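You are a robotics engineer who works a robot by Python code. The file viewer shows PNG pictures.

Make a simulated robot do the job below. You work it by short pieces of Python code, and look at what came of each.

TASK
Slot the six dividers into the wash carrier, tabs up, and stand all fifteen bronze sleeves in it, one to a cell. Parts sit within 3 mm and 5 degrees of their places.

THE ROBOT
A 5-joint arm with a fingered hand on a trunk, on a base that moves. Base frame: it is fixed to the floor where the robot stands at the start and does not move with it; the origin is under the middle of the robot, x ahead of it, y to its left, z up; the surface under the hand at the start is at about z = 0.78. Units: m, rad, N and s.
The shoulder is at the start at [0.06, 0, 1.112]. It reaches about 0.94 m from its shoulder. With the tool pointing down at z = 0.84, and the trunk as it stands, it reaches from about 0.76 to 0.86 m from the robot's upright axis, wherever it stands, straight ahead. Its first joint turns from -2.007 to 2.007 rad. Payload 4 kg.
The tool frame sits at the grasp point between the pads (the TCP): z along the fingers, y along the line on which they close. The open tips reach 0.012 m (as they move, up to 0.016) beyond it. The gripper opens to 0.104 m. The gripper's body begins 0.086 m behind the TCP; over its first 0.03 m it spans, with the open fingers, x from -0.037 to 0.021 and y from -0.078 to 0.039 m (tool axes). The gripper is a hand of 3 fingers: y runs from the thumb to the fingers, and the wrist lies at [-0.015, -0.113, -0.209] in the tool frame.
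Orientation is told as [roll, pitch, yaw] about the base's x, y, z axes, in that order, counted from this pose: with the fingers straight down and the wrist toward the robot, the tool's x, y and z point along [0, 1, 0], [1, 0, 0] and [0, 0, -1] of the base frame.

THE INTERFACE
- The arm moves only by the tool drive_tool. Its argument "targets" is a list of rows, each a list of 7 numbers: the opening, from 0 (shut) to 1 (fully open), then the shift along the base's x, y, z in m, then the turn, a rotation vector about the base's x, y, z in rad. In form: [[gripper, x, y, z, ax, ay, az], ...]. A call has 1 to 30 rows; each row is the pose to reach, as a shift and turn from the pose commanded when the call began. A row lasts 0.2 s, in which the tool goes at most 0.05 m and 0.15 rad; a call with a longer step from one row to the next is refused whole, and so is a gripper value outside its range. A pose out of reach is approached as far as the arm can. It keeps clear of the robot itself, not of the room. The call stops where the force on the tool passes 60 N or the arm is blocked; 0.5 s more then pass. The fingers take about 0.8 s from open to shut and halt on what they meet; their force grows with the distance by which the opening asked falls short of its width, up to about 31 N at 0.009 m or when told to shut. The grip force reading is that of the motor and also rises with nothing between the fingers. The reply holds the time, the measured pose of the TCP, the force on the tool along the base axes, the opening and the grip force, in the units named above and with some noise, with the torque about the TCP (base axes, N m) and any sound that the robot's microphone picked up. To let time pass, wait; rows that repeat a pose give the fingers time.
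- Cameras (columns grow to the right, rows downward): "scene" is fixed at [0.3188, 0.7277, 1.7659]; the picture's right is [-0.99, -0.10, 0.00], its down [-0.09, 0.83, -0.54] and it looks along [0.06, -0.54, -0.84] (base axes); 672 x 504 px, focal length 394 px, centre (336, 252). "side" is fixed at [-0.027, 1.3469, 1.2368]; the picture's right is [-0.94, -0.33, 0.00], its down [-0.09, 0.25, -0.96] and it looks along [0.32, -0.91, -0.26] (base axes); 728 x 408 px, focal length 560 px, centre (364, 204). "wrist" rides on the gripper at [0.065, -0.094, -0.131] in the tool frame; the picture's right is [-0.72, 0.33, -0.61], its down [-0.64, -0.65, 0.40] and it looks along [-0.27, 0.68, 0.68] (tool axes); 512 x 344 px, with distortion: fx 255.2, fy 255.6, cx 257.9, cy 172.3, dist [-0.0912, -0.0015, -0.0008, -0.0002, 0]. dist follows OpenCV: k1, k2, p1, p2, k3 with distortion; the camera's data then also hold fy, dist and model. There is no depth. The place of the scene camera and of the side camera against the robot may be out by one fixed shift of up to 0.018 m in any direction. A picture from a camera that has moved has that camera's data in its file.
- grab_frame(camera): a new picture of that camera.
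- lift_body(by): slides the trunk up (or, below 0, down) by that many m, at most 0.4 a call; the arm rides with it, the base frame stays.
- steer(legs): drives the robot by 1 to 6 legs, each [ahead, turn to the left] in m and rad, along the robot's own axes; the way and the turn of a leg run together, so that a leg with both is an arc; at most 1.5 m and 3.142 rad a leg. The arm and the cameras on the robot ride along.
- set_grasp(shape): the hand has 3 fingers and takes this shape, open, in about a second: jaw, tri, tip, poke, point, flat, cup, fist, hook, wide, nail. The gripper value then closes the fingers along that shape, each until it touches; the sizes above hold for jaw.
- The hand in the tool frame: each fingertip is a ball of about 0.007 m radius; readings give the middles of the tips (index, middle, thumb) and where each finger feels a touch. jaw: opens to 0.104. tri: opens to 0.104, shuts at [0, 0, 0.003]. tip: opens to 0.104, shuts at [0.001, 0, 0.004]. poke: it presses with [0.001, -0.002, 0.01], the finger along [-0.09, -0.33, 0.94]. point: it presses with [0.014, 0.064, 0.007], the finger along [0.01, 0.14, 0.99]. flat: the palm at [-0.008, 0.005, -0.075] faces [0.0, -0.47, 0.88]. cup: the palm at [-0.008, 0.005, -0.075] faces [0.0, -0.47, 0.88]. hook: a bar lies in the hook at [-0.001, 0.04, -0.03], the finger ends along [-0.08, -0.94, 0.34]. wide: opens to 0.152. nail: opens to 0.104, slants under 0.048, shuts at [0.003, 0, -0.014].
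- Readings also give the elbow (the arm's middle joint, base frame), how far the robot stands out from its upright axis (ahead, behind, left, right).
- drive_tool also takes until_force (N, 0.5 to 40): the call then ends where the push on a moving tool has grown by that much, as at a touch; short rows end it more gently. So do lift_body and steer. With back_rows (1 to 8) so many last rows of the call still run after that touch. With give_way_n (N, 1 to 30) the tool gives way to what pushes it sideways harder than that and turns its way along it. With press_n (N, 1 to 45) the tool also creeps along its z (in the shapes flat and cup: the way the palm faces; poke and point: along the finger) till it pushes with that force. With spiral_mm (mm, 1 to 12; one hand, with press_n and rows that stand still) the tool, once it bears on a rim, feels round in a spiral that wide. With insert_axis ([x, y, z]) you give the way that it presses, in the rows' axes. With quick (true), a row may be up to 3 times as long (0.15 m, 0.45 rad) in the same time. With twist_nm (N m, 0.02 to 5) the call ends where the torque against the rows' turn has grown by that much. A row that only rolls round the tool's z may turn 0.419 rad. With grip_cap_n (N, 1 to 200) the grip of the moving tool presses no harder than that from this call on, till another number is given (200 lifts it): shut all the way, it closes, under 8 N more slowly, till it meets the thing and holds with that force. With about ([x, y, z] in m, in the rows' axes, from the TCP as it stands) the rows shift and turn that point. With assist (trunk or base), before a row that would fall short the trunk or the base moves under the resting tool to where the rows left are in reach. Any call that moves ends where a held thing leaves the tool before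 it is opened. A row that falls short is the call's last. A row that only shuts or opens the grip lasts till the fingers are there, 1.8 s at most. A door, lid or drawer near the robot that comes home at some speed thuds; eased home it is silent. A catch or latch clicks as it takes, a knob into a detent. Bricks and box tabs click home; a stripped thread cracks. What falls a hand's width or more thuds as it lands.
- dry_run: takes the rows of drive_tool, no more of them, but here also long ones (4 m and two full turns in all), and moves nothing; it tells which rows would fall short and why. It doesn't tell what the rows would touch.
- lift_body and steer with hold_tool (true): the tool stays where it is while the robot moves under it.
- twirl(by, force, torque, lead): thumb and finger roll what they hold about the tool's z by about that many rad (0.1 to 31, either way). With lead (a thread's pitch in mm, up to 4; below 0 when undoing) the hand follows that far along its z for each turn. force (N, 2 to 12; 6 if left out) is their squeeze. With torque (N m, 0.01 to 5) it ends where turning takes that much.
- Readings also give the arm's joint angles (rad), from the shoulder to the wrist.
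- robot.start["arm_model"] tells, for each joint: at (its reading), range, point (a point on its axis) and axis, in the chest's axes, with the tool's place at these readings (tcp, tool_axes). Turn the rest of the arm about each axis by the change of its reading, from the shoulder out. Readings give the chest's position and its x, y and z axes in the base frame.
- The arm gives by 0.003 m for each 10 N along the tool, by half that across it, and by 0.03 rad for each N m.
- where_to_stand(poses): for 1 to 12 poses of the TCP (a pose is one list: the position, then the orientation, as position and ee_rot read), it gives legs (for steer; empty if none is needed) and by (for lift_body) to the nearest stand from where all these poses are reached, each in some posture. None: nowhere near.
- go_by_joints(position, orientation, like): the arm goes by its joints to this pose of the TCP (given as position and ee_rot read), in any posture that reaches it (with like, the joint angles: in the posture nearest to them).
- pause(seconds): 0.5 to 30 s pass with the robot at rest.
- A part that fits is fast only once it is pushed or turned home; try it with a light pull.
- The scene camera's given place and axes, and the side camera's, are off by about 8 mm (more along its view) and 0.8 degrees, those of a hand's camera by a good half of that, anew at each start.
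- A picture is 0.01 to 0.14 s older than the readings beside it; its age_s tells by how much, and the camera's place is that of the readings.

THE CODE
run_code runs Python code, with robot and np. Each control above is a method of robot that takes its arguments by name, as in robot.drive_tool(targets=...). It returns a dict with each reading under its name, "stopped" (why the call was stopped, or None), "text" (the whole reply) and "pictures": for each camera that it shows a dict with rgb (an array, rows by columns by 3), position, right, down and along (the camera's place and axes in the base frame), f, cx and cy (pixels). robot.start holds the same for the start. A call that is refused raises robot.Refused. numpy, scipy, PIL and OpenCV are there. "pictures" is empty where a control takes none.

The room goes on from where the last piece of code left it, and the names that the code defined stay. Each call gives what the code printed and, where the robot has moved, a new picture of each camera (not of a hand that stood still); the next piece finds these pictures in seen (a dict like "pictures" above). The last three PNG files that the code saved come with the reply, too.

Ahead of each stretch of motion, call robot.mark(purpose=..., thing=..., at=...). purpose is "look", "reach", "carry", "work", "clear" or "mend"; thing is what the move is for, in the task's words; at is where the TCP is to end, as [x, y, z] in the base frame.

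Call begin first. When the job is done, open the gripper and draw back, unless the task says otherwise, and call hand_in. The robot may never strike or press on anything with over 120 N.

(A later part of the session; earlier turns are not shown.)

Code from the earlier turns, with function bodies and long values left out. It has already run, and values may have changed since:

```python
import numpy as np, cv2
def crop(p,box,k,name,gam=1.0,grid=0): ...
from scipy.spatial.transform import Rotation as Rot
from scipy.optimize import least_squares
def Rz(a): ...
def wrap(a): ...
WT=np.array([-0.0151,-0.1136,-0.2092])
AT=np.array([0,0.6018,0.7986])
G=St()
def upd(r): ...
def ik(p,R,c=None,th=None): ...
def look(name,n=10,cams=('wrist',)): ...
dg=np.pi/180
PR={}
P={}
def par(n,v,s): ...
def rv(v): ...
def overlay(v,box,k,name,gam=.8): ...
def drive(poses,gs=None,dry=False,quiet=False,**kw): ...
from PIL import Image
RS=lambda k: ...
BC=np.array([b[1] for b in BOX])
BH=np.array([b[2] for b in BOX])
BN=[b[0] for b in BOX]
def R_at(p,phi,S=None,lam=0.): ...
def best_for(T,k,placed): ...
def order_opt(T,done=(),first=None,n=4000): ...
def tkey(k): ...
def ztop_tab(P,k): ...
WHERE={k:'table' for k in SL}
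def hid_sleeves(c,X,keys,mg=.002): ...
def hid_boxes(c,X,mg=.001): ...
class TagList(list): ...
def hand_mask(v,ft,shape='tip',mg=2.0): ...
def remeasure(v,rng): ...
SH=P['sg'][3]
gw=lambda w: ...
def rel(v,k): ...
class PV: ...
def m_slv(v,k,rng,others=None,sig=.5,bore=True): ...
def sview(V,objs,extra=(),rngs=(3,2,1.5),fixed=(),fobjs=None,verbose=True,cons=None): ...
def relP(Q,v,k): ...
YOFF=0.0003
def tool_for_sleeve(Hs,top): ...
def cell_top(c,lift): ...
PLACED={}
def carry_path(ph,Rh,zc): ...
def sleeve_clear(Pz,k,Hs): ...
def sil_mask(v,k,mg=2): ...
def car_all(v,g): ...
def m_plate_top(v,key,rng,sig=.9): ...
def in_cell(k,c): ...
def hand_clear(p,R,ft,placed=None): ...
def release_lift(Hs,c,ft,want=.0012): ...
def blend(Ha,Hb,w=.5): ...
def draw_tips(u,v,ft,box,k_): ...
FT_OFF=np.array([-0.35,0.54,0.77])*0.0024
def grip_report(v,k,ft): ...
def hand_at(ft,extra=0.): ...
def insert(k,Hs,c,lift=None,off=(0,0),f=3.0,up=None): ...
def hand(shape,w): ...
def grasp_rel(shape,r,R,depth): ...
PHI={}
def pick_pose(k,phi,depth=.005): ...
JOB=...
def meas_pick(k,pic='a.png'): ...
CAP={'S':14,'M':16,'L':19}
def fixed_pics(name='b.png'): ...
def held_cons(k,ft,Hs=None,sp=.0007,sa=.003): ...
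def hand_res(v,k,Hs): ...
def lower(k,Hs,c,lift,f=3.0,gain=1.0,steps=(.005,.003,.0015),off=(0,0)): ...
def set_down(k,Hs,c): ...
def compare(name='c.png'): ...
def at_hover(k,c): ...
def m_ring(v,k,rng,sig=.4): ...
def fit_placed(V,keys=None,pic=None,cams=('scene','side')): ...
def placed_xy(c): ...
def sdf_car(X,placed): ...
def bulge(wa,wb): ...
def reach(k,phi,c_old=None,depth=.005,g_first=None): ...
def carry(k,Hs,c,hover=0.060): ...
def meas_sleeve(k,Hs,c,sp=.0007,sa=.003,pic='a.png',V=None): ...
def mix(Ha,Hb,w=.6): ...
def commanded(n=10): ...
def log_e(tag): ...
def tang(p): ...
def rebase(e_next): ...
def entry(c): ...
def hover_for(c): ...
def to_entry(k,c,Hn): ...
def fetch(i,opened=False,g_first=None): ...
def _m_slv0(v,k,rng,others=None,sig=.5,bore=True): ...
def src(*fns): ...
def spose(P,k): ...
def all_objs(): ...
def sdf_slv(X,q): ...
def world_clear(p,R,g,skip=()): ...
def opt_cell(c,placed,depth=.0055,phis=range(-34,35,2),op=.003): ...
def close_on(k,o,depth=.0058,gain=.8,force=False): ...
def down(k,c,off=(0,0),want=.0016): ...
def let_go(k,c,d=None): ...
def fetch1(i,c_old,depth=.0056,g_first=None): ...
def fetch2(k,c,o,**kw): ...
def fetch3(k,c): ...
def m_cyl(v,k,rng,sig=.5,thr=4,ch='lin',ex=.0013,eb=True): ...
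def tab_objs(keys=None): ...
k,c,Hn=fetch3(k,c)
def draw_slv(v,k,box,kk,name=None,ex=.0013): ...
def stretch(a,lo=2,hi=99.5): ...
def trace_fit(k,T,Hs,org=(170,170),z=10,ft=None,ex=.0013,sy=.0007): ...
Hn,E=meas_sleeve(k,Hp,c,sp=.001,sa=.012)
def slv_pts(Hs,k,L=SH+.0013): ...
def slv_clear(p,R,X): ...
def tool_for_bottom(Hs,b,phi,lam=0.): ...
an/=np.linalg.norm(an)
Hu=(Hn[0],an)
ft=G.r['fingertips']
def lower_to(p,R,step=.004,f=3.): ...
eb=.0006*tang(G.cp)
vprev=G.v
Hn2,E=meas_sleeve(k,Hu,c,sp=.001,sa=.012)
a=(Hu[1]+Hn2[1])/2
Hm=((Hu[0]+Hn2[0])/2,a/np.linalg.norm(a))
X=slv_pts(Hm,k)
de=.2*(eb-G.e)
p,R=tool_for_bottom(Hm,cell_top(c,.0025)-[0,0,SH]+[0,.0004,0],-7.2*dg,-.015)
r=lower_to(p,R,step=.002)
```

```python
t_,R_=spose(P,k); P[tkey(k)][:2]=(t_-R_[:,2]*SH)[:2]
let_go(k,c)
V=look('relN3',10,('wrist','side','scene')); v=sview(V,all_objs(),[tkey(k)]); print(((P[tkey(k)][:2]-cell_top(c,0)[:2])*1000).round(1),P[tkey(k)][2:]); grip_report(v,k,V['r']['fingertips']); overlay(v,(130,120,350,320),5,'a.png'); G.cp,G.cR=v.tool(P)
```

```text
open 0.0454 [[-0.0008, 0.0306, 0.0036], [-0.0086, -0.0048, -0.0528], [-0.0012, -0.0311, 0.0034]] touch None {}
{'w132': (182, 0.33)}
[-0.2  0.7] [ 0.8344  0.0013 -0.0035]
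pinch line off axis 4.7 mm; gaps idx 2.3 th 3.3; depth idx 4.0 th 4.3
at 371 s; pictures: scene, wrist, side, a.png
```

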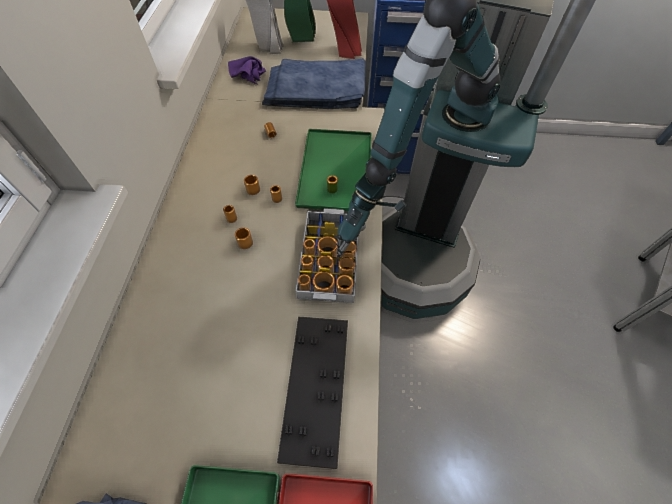

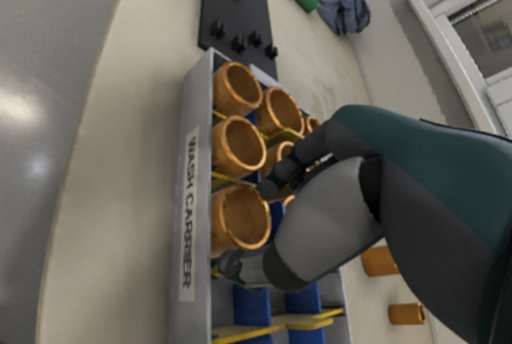

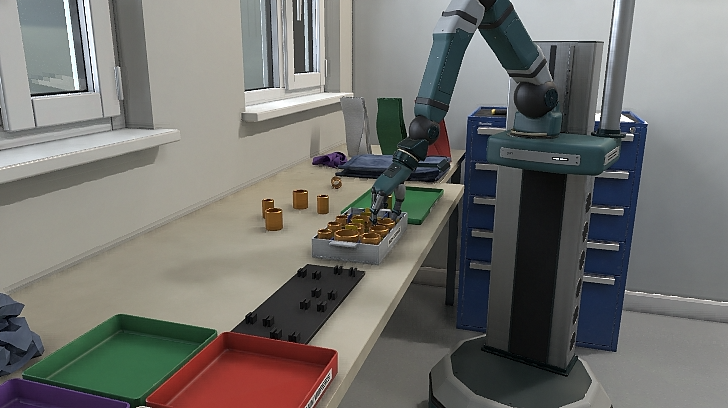

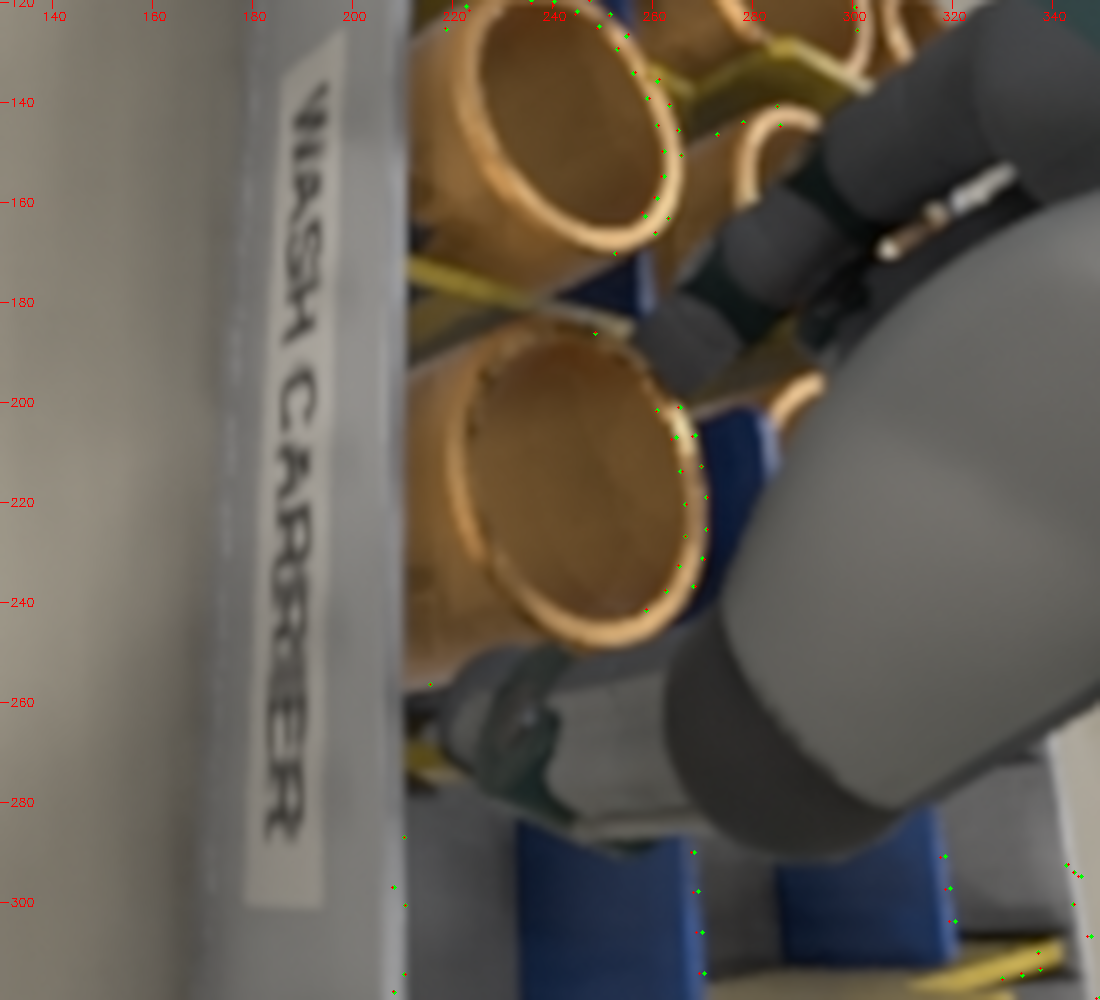

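```python
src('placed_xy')
pl=list(PLACED)
print('C2'); opt_cell('C2',pl,phis=list(range(-30,-13,4))+list(range(8,35,3)))
print('F2'); opt_cell('F2',pl+['C2'],phis=range(-38,-5,3))
print('F1'); opt_cell('F1',pl+['C2','F2','N2','C1'],phis=range(-38,-5,3))
x,y,az=P['YS3']; ax=np.array([np.cos(az),np.sin(az),0]); pv=np.array([x,y,P['zt'][0]])-ax*.0248
for th in(0,45,90):
    t=th*dg; p=pv+ax*(.043*np.cos(t)-.0155*np.sin(t))+np.array([0,0,1])*(.043*np.sin(t)+.0155*np.cos(t))
    for lam in(0,):
        f=least_squares(lambda f:[wrap(np.arctan2(*R_at(p,f[0],lam=lam)[1::-1,1])-(az-np.pi/2))],[-.5]).x[0]; print(th,p,lam,f/dg,ik(p,R_at(p,f,lam=lam))[0])
```

```text
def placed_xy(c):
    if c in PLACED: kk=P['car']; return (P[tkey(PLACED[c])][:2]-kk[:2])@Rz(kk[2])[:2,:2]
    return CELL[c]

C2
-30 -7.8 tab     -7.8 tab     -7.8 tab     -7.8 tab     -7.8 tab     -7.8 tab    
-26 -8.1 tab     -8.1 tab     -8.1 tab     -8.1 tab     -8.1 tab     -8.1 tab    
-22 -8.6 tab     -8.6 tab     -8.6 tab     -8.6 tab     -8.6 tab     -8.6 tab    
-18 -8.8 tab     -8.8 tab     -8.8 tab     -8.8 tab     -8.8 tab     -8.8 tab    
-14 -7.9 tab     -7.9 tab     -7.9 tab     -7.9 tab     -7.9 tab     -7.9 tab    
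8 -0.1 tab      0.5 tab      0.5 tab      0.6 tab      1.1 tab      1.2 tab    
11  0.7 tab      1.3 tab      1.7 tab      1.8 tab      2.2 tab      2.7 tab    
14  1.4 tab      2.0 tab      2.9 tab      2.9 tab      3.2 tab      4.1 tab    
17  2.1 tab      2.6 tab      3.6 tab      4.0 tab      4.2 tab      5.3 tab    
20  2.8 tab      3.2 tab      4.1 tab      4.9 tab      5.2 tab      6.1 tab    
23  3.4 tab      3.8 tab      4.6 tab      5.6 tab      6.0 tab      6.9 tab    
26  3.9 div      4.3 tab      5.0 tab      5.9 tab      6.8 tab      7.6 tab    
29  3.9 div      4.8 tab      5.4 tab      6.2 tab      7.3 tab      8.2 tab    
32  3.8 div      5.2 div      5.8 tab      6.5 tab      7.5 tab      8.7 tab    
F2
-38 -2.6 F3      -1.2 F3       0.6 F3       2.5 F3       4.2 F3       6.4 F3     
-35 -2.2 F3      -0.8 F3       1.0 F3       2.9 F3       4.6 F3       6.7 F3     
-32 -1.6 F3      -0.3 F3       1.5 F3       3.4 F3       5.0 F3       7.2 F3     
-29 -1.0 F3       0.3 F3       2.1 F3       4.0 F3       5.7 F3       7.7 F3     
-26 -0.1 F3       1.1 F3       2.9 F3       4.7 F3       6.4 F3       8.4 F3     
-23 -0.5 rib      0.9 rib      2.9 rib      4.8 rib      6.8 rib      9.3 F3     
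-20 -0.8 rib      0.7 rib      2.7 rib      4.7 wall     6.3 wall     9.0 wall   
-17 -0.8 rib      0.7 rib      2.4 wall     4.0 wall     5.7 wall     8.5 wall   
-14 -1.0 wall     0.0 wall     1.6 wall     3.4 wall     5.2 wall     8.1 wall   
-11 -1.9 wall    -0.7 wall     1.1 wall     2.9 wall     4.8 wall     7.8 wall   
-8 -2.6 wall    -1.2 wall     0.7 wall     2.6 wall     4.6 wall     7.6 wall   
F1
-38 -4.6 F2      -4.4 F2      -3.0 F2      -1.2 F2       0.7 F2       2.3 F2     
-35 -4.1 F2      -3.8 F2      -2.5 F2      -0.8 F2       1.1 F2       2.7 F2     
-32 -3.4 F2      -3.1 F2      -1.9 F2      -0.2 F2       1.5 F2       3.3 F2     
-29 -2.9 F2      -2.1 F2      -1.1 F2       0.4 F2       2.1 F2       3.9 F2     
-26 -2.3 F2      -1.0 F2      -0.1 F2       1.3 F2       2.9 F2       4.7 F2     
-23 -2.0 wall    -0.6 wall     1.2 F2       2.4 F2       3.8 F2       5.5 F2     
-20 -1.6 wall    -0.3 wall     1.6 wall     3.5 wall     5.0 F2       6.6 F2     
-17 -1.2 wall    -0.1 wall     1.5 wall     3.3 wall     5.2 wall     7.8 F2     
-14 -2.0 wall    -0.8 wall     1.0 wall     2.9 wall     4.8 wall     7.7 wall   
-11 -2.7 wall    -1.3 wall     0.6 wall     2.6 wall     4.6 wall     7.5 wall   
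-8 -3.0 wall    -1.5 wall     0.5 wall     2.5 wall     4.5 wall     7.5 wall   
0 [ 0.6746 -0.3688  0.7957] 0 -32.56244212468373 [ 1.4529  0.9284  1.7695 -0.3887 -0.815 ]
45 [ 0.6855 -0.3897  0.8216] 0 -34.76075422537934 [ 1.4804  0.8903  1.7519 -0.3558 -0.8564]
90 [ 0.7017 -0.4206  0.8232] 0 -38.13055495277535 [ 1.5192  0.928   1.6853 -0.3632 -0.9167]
at 371 s; pictures: none, as the robot has not moved
```

```python
JOB[9]=('S5','C2'); JOB[10]=('S3','F2'); JOB[11]=('S6','N2'); PHI['C2']=20*dg
k,c,o=fetch1(9,'N3',depth=.006)
```

```text
16 rows; clear [(4, 'tab'), (5, 'tab'), (8, 'S5'), (6, 'S5'), (6, 'S5')] elbow 2.23
{'stopped': None, 'time': 374.9, 'position': [0.6005, -0.0806, 0.8272], 'ee_rot': [0.352, -0.009, -0.154], 'wrist_force': [-0.2, 0.1, 0.1], 'moment': [-0.02, -0.03, 0.03], 'grip_width': 0.0436, 'grip_force': 0.1}
[[-0.0003, 0.0282, 0.0042], [-0.0089, -0.0037, -0.0468], [0.0, -0.0303, 0.0039]] None
{'w133': (186, 0.48)}
view [-0.7 -0.6  0.8 -0.7 -0.5  0.5] eb [0.0003] sleeve [-0.8  0.3] landing [-0.7 -1.1  0.4]
pinch line off axis 1.4 mm; gaps idx 5.8 th 7.8; depth idx 6.5 th 6.6
error vs command (radial, tangential, z) ('S5 pick', np.float64(-0.5), np.float64(-1.1), np.float64(0.1))
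{'plscene': (213, 0.28), 'plside': (165, 0.35)}
{'F5:S1': [0.7, 1.7], 'C5:L1': [0.0, 0.3], 'N5:M1': [1.1, 1.4], 'F4:S2': [0.2, -1.9], 'C4:M2': [0.5, -0.1], 'N4:M3': [-0.7, 0.1], 'F3:S4': [0.4, 0.5], 'C3:L2': [0.6, -0.2], 'N3:M4': [-1.5, 2.8]}
at 375 s; pictures: scene, wrist, side, a.png, b.png
```

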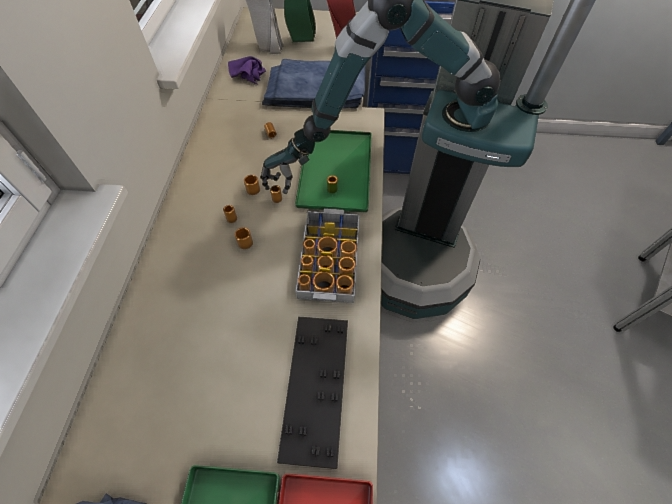

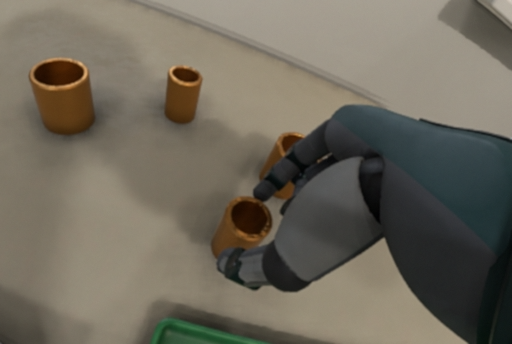

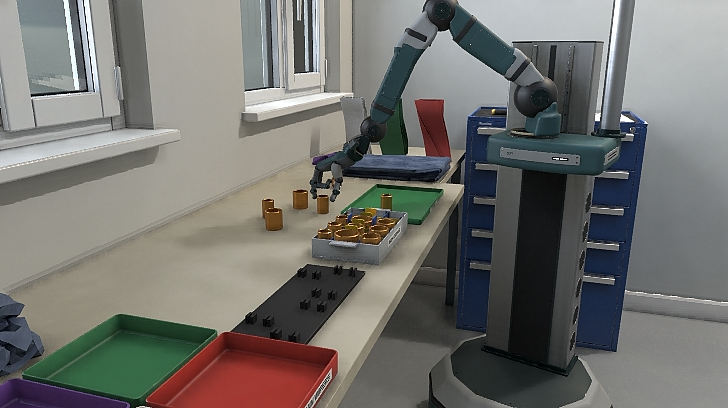

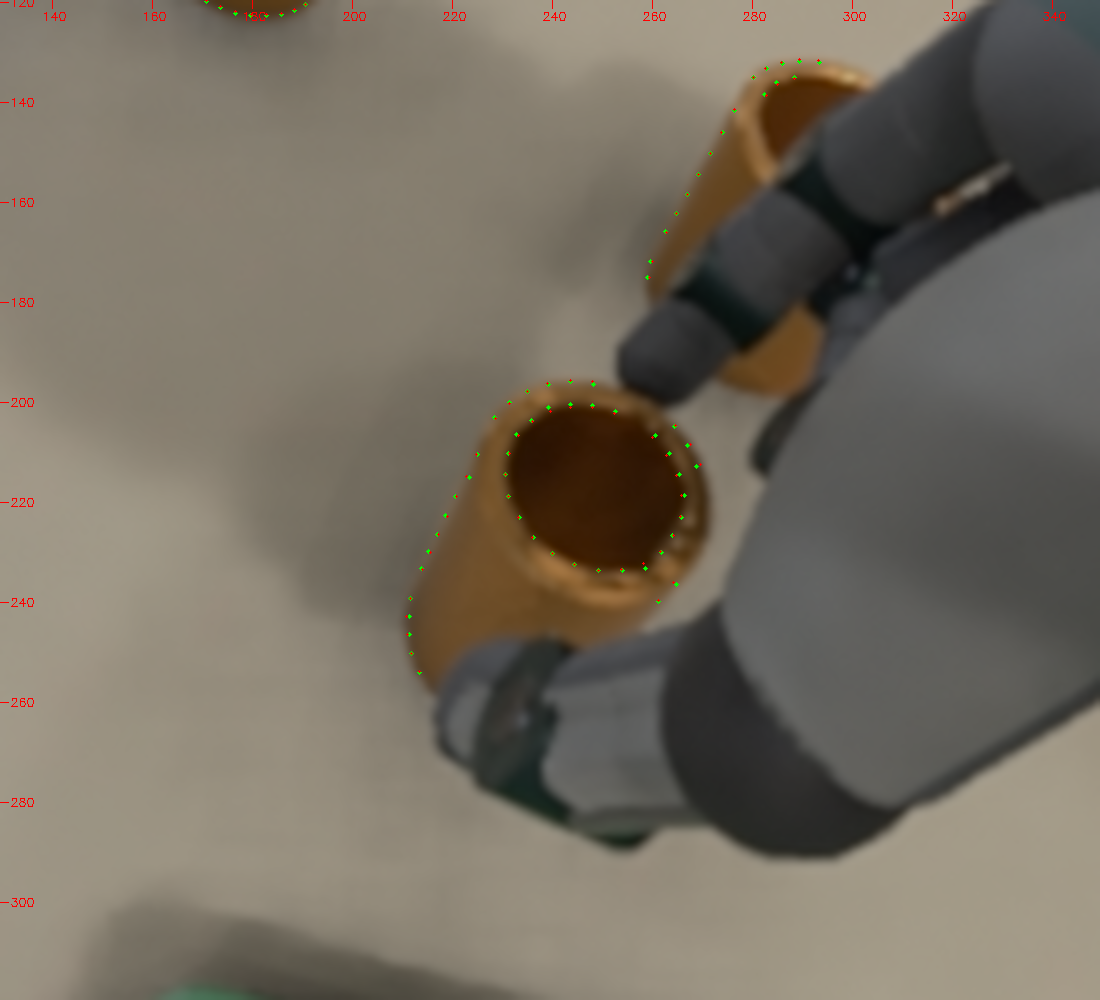

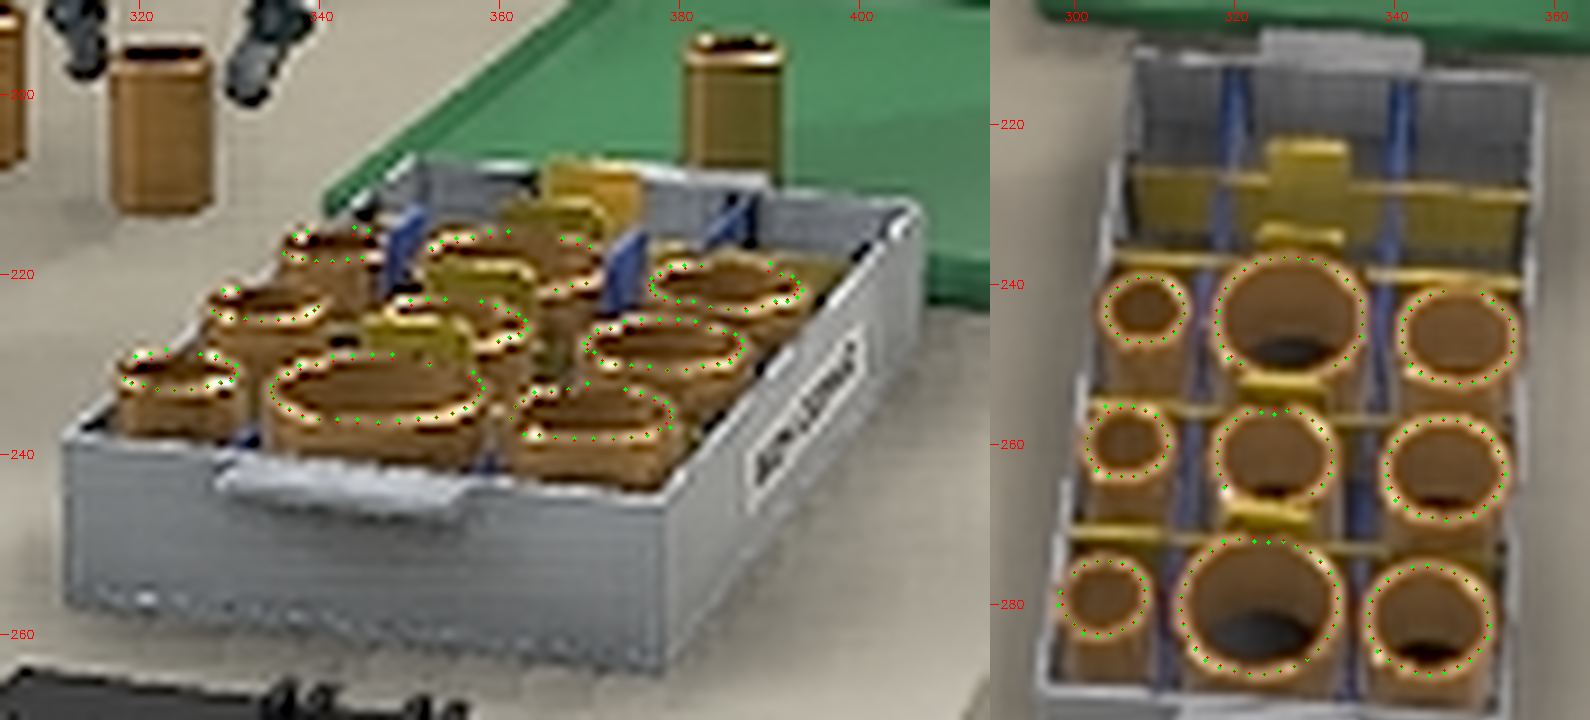

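```python
def roll_pose(dl,p=None,R=None):
    p=G.cp if p is None else p; R=G.cR if R is None else R; W=p+R@WT; M=rv(R@AT*dl); return W+M@(p-W),M@R
def lat_of(p,R,k,ft):
    t,Rs=spose(P,k); X=(p+(np.array(ft)+FT_OFF)[[0,2]]@R.T-t)@Rs; d=X[0,:2]-X[1,:2]; d/=np.linalg.norm(d); return float(X[1,0]*d[1]-X[1,1]*d[0]),-X[:,2]
def close_on(k,o,depth=.0058,gain=.8,force=False,thr=.0009,lat=None):
    lat0,gap,dep=o; lat=lat0 if lat is None else lat; R=G.cR; y=R[:,1]*[1,1,0]; y/=np.linalg.norm(y); ft=G.r['fingertips']; p1,R1=G.cp.copy(),G.cR; need_=False
    if abs(lat)>thr:
        sl=(lat_of(*roll_pose(.02),k,ft)[0]-lat_of(G.cp,G.cR,k,ft)[0])/.02; dl=float(np.clip(-lat/sl,-.07,.07)); p1,R1=roll_pose(dl); need_=True; print('roll',round(dl,3),'->',lat_of(p1,R1,k,ft),Rot.from_matrix(R1@G.cR.T).as_rotvec().round(3))
        dep=lat_of(p1,R1,k,ft)[1]
    dy=(gap[1]-gap[0])/2-YOFF; dz=dep.mean()-.0003-depth
    if abs(dy)>.0022: p1=p1+y*dy*gain; need_=True
    if not(-.001<dz<.0014): p1=p1+[0,0,dz*gain]; need_=True
    print('dy %.1f dz %.1f'%(dy*1000,dz*1000),'move',((p1-G.cp)*1000).round(1))
    if need_: r=drive([(p1,R1)]*3,[G.g,0.,0.],grip_cap_n=CAP[k[0]],quiet=True)
    else: r=robot.drive_tool(targets=[[0.,0,0,0,0,0,0]],grip_cap_n=CAP[k[0]]); upd(r); G.g=0.
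    print(r['stopped'],r['grip_width'],r['grip_force'],r['wrist_force'],r['fingertips'],r.get('touch'))
    V=look('cl'+k,10); t,_=spose(P,k); WHERE[k]='free'; par(tkey(k),np.r_[t,0,0],[.003,.003,.0005,.003,.003]); cmd=G.cp.copy()
    v=sview(V,tab_objs()+[lambda v,g:m_slv(v,k,g)],[tkey(k)],cons=held_cons(k,r['fingertips']),verbose=False); print('view',(P['v'+v.name]*1000).round(1),'moved',((P[tkey(k)]-PR[tkey(k)][0])*1000).round(1),'landing',((v.tool(P)[0]-cmd)*1000).round(1))
    o=grip_report(v,k,r['fingertips']); G.cp,G.cR=v.tool(P); G.vp=v; Hs=rel(v,k); G.res0=hand_res(v,k,Hs); G.gf=r['grip_force']; return Hs,o
Hs,o=close_on(k,o,lat=.0012); G.Hs=Hs; overlay(G.vp,(130,120,350,320),5,'a.png'); print(Hs)
```

```text
roll 0.037 -> (0.00020223124205991528, array([0.006 , 0.0055])) [ 0.024  0.007 -0.028]
dy 0.7 dz -0.3 move [0.6 1.  0.8]
{'mean force': [0.02, -0.25, -0.04]}
None 0.0277 13.4 [-0.9, 0.1, -0.2] [[-0.0001, 0.02, 0.004], [-0.0093, -0.0043, -0.0542], [-0.0005, -0.0228, 0.0034]] [[0.0001, 0.0163, 0.0036], None, [-0.0002, -0.017, 0.0026]]
view [-0.7 -2.   1.  -2.7 -0.6  0.5] moved [-1.2  0.3 -0.2 -0.1  0.1] landing [-0.5 -0.5 -1. ]
pinch line off axis 1.1 mm; gaps idx -1.1 th -1.1; depth idx 6.5 th 6.1
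(array([ 0.0022, -0.0001,  0.0001]), array([ 0.3659,  0.0007, -0.9306]))
at 377 s; pictures: scene, wrist, side, a.png
```

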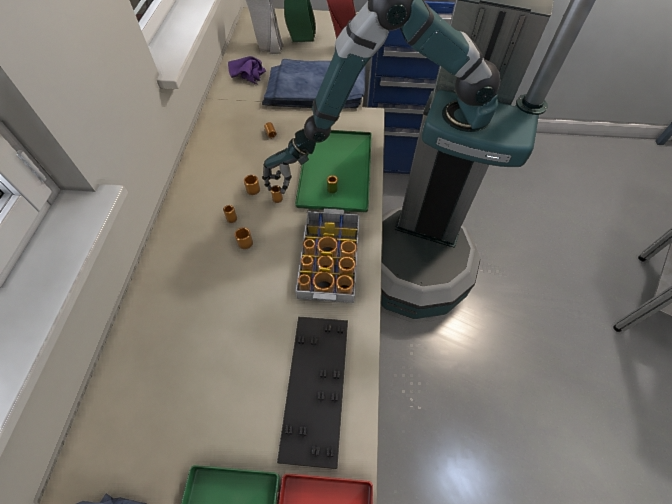

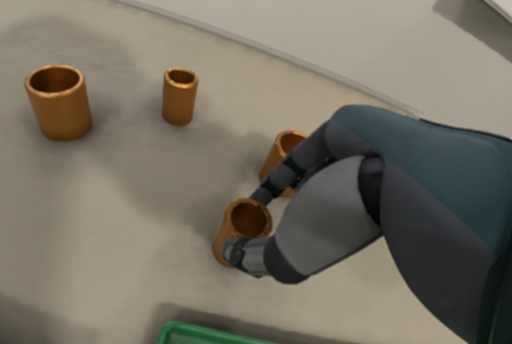

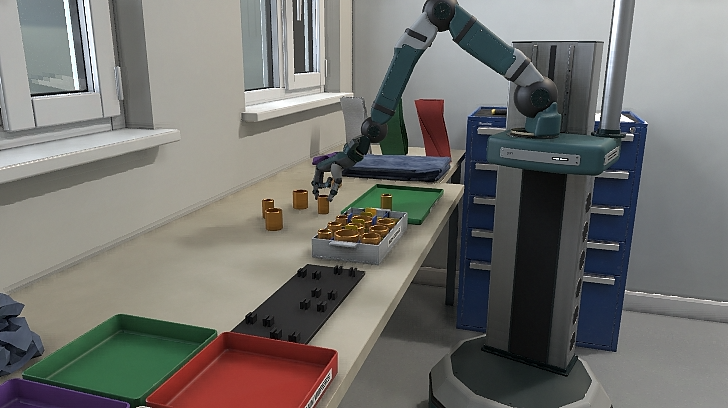

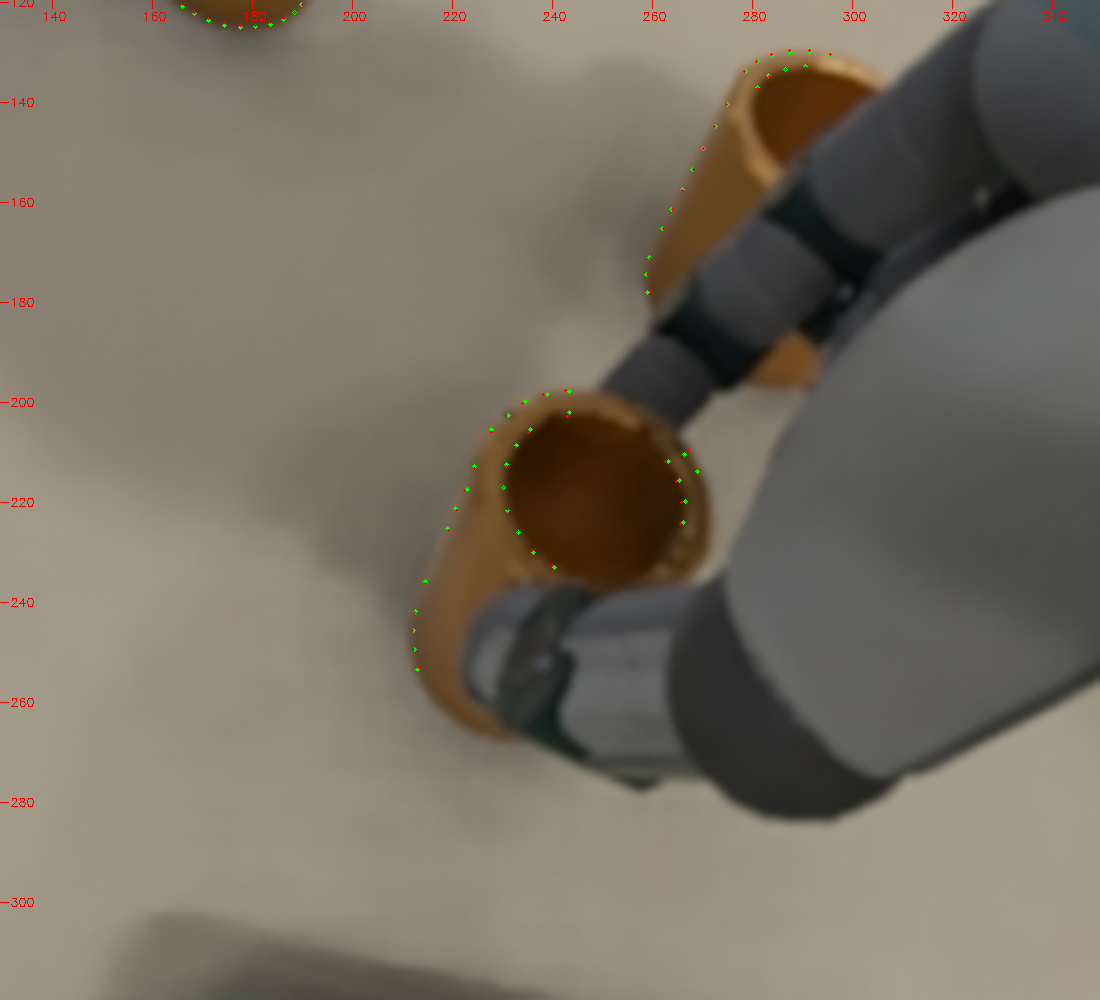

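```python
k,c,Hn=fetch3(k,c)
```

```text
10 rows, clearance 0.0159 elbow 1.98 2.31
{'stopped': None, 'time': 379.3, 'position': [0.4135, 0.0606, 0.9037], 'ee_rot': [0.371, 0.005, 0.217], 'wrist_force': [0.5, 0.4, -2.2], 'moment': [0.01, 0.03, 0.0], 'grip_width': 0.0273, 'grip_force': 14.0}
[[-0.0001, 0.02, 0.004], [-0.0083, -0.0029, -0.0574], [-0.0005, -0.0228, 0.0034]] [[0.0, 0.0157, 0.0038], None, [0.0, -0.0175, 0.0034]]
{'w135': (422, 0.35), 'w135side': (19, 0.68), 'w135scene': (14, 0.19), 'c': (2400, 0.01)}
placed seen {'F5': [1.3, 1.6], 'C5': [0.1, -1.3], 'N5': [1.3, 0.9], 'F4': [0.9, -1.7], 'C4': [0.6, -0.7], 'N4': [-0.5, 0.0], 'F3': [0.7, 0.4], 'C3': [0.1, -1.1], 'N3': [-1.5, 2.0]}
view [ 0.7 -0.5 -1.  -0.8 -1.2  0.5] in-hand change [ 0.  -0.2 -0.2]
pinch line off axis 1.0 mm; gaps idx -0.9 th -1.3; depth idx 6.7 th 6.3
S5 in C2: bottom off [-1.6 -2.6] top off [-1.3 -2.4] mm, over floor 70.2, tilt 0.4 deg
landing [-1.1 -2.3 -3.1]
outline change px {0: 0.1, 1: 0.1, 4: -1.0, 5: -0.5, 10: 0.0, 11: 0.3, 12: 0.3, 13: -0.1, 14: 0.2, 15: -0.4, 16: -0.8, 17: -0.5, 18: 0.0, 19: 0.0, 20: 0.1, 21: 0.0, 22: 0.2, 23: 0.1, 37: 0.3, 38: 0.2, 39: 0.0}
release (np.float64(0.0), (np.float64(0.0018), 'tab:t2'))
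error vs command (radial, tangential, z) ('C2 hover', np.float64(-2.0), np.float64(-0.2), np.float64(-3.2))
at 379 s; pictures: scene, wrist, side, a.png, b.png, c.png
```

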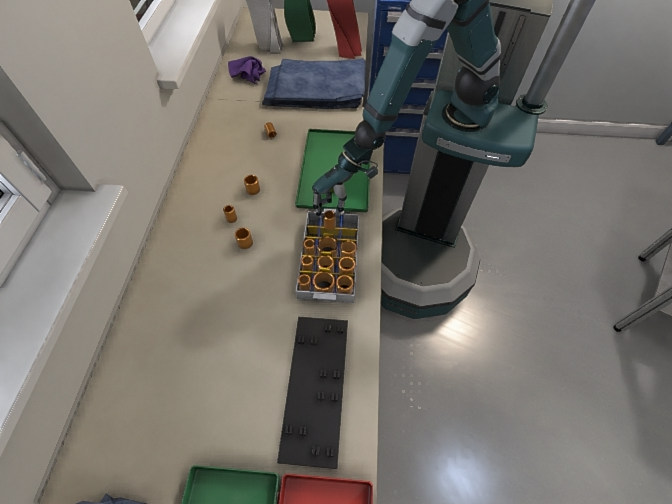

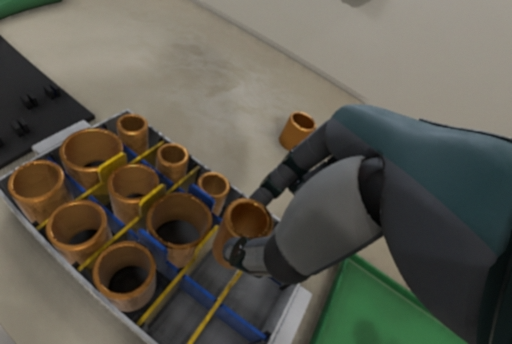

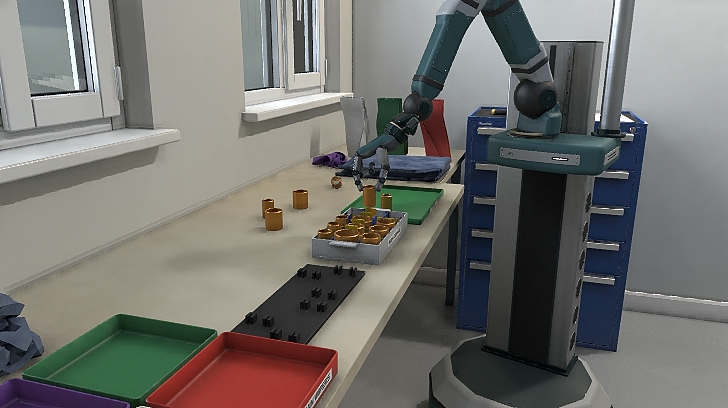

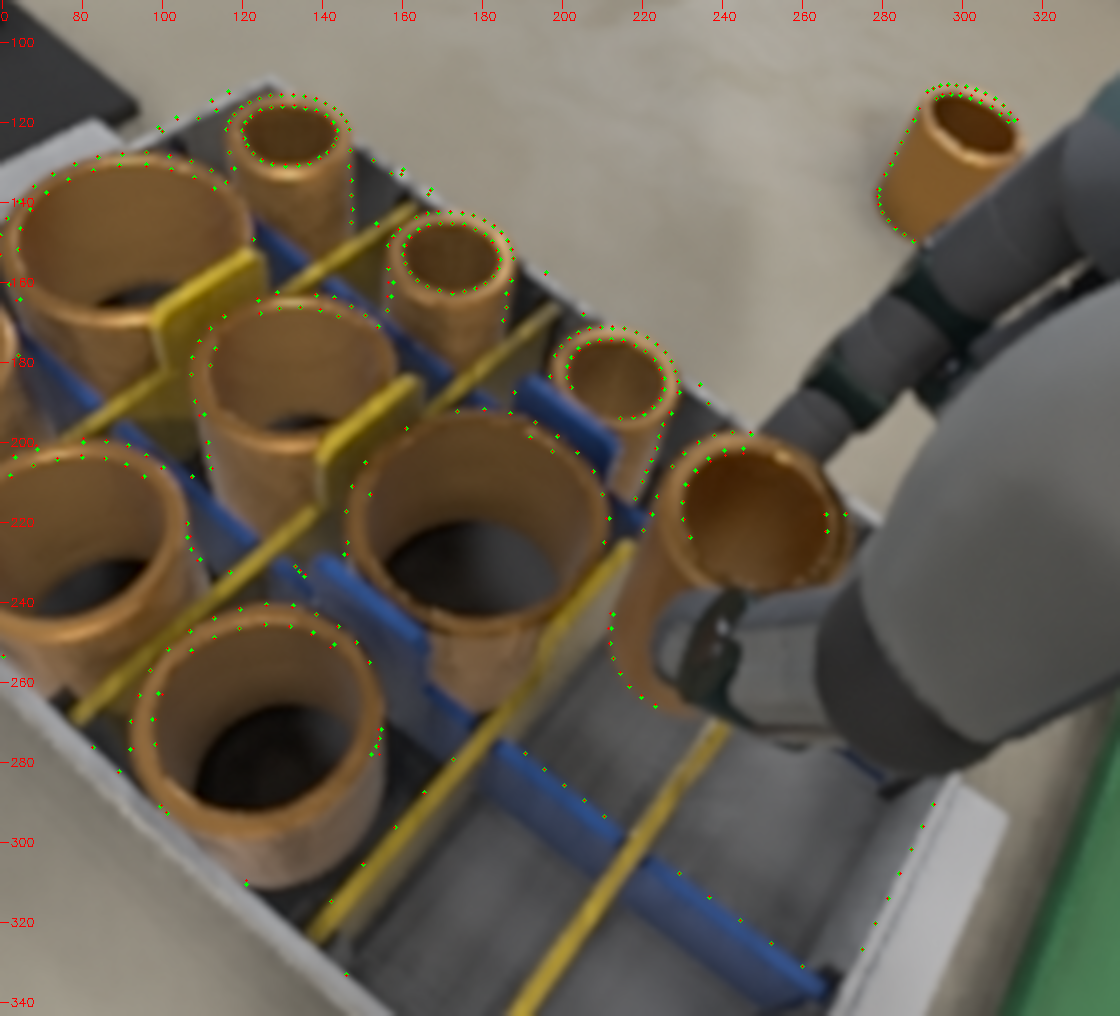

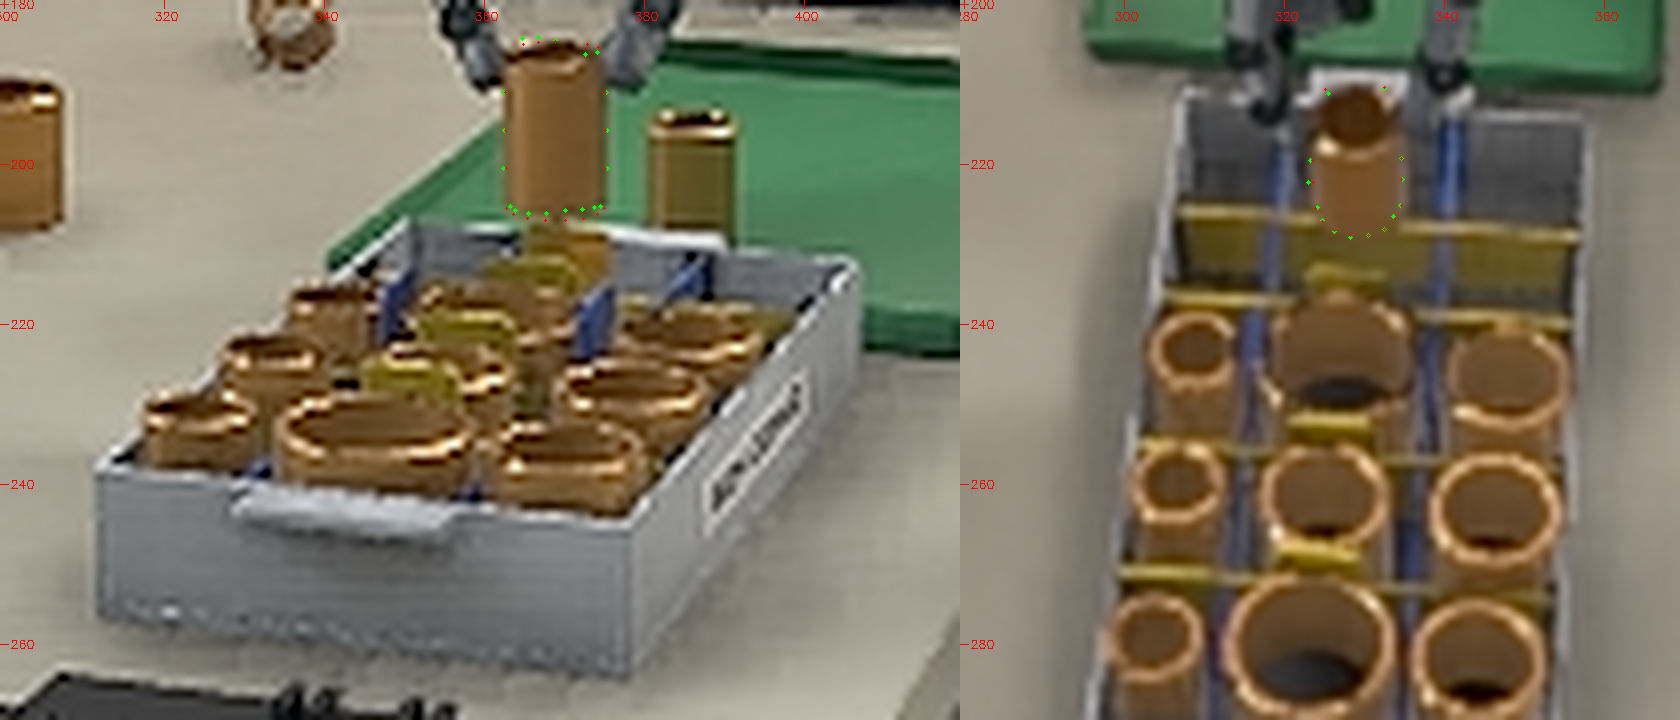

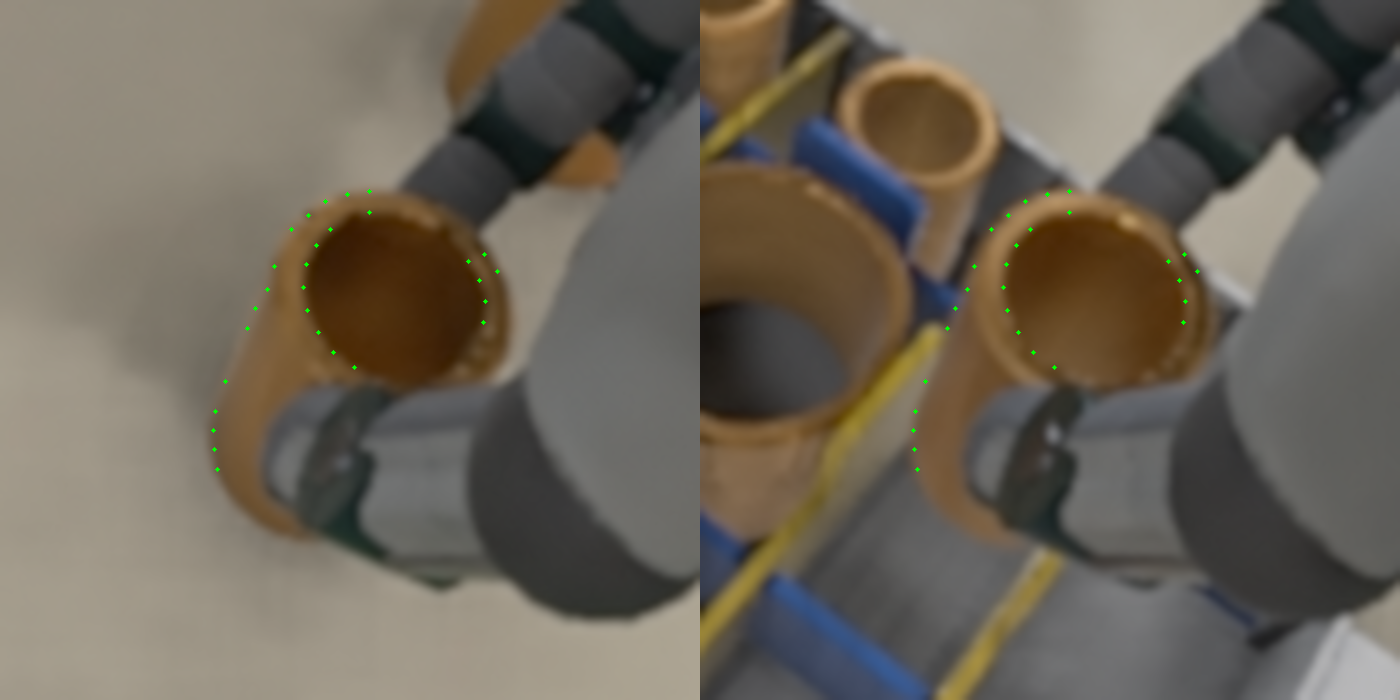

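```python
E=to_entry(k,c,Hn)
```

```text
move [ 0.6  1.2 -8.6] [ 0.004 -0.004  0.001]
{'stopped': None, 'time': 380.2, 'position': [0.4151, 0.0629, 0.897], 'ee_rot': [0.378, 0.001, 0.212], 'wrist_force': [-0.9, -0.6, -1.1], 'moment': [0.02, 0.0, 0.0], 'grip_width': 0.0273, 'grip_force': 14.0}
{'w136': (424, 0.34), 'w136side': (18, 0.49), 'w136scene': (18, 0.32), 'c': (2400, 0.01)}
placed seen {'F5': [1.1, 1.3], 'C5': [-0.2, -1.7], 'N5': [1.1, 0.7], 'F4': [0.7, -1.8], 'C4': [0.3, -1.0], 'N4': [-0.6, -0.3], 'F3': [0.6, 0.4], 'C3': [-0.0, -1.2], 'N3': [-1.6, 1.9]}
view [-1.5  0.8 -1.  -0.3 -1.1 -0.8] in-hand change [-0.  -0.1 -0.1]
pinch line off axis 1.1 mm; gaps idx -1.0 th -1.2; depth idx 6.5 th 6.2
S5 in C2: bottom off [-0.2  0.3] top off [-0.1  0.2] mm, over floor 63.5, tilt 0.1 deg
error vs command (radial, tangential, z) ('C2 entry', np.float64(-0.8), np.float64(0.5), np.float64(-1.1))
at 380 s; pictures: scene, wrist, side, a.png, b.png
```

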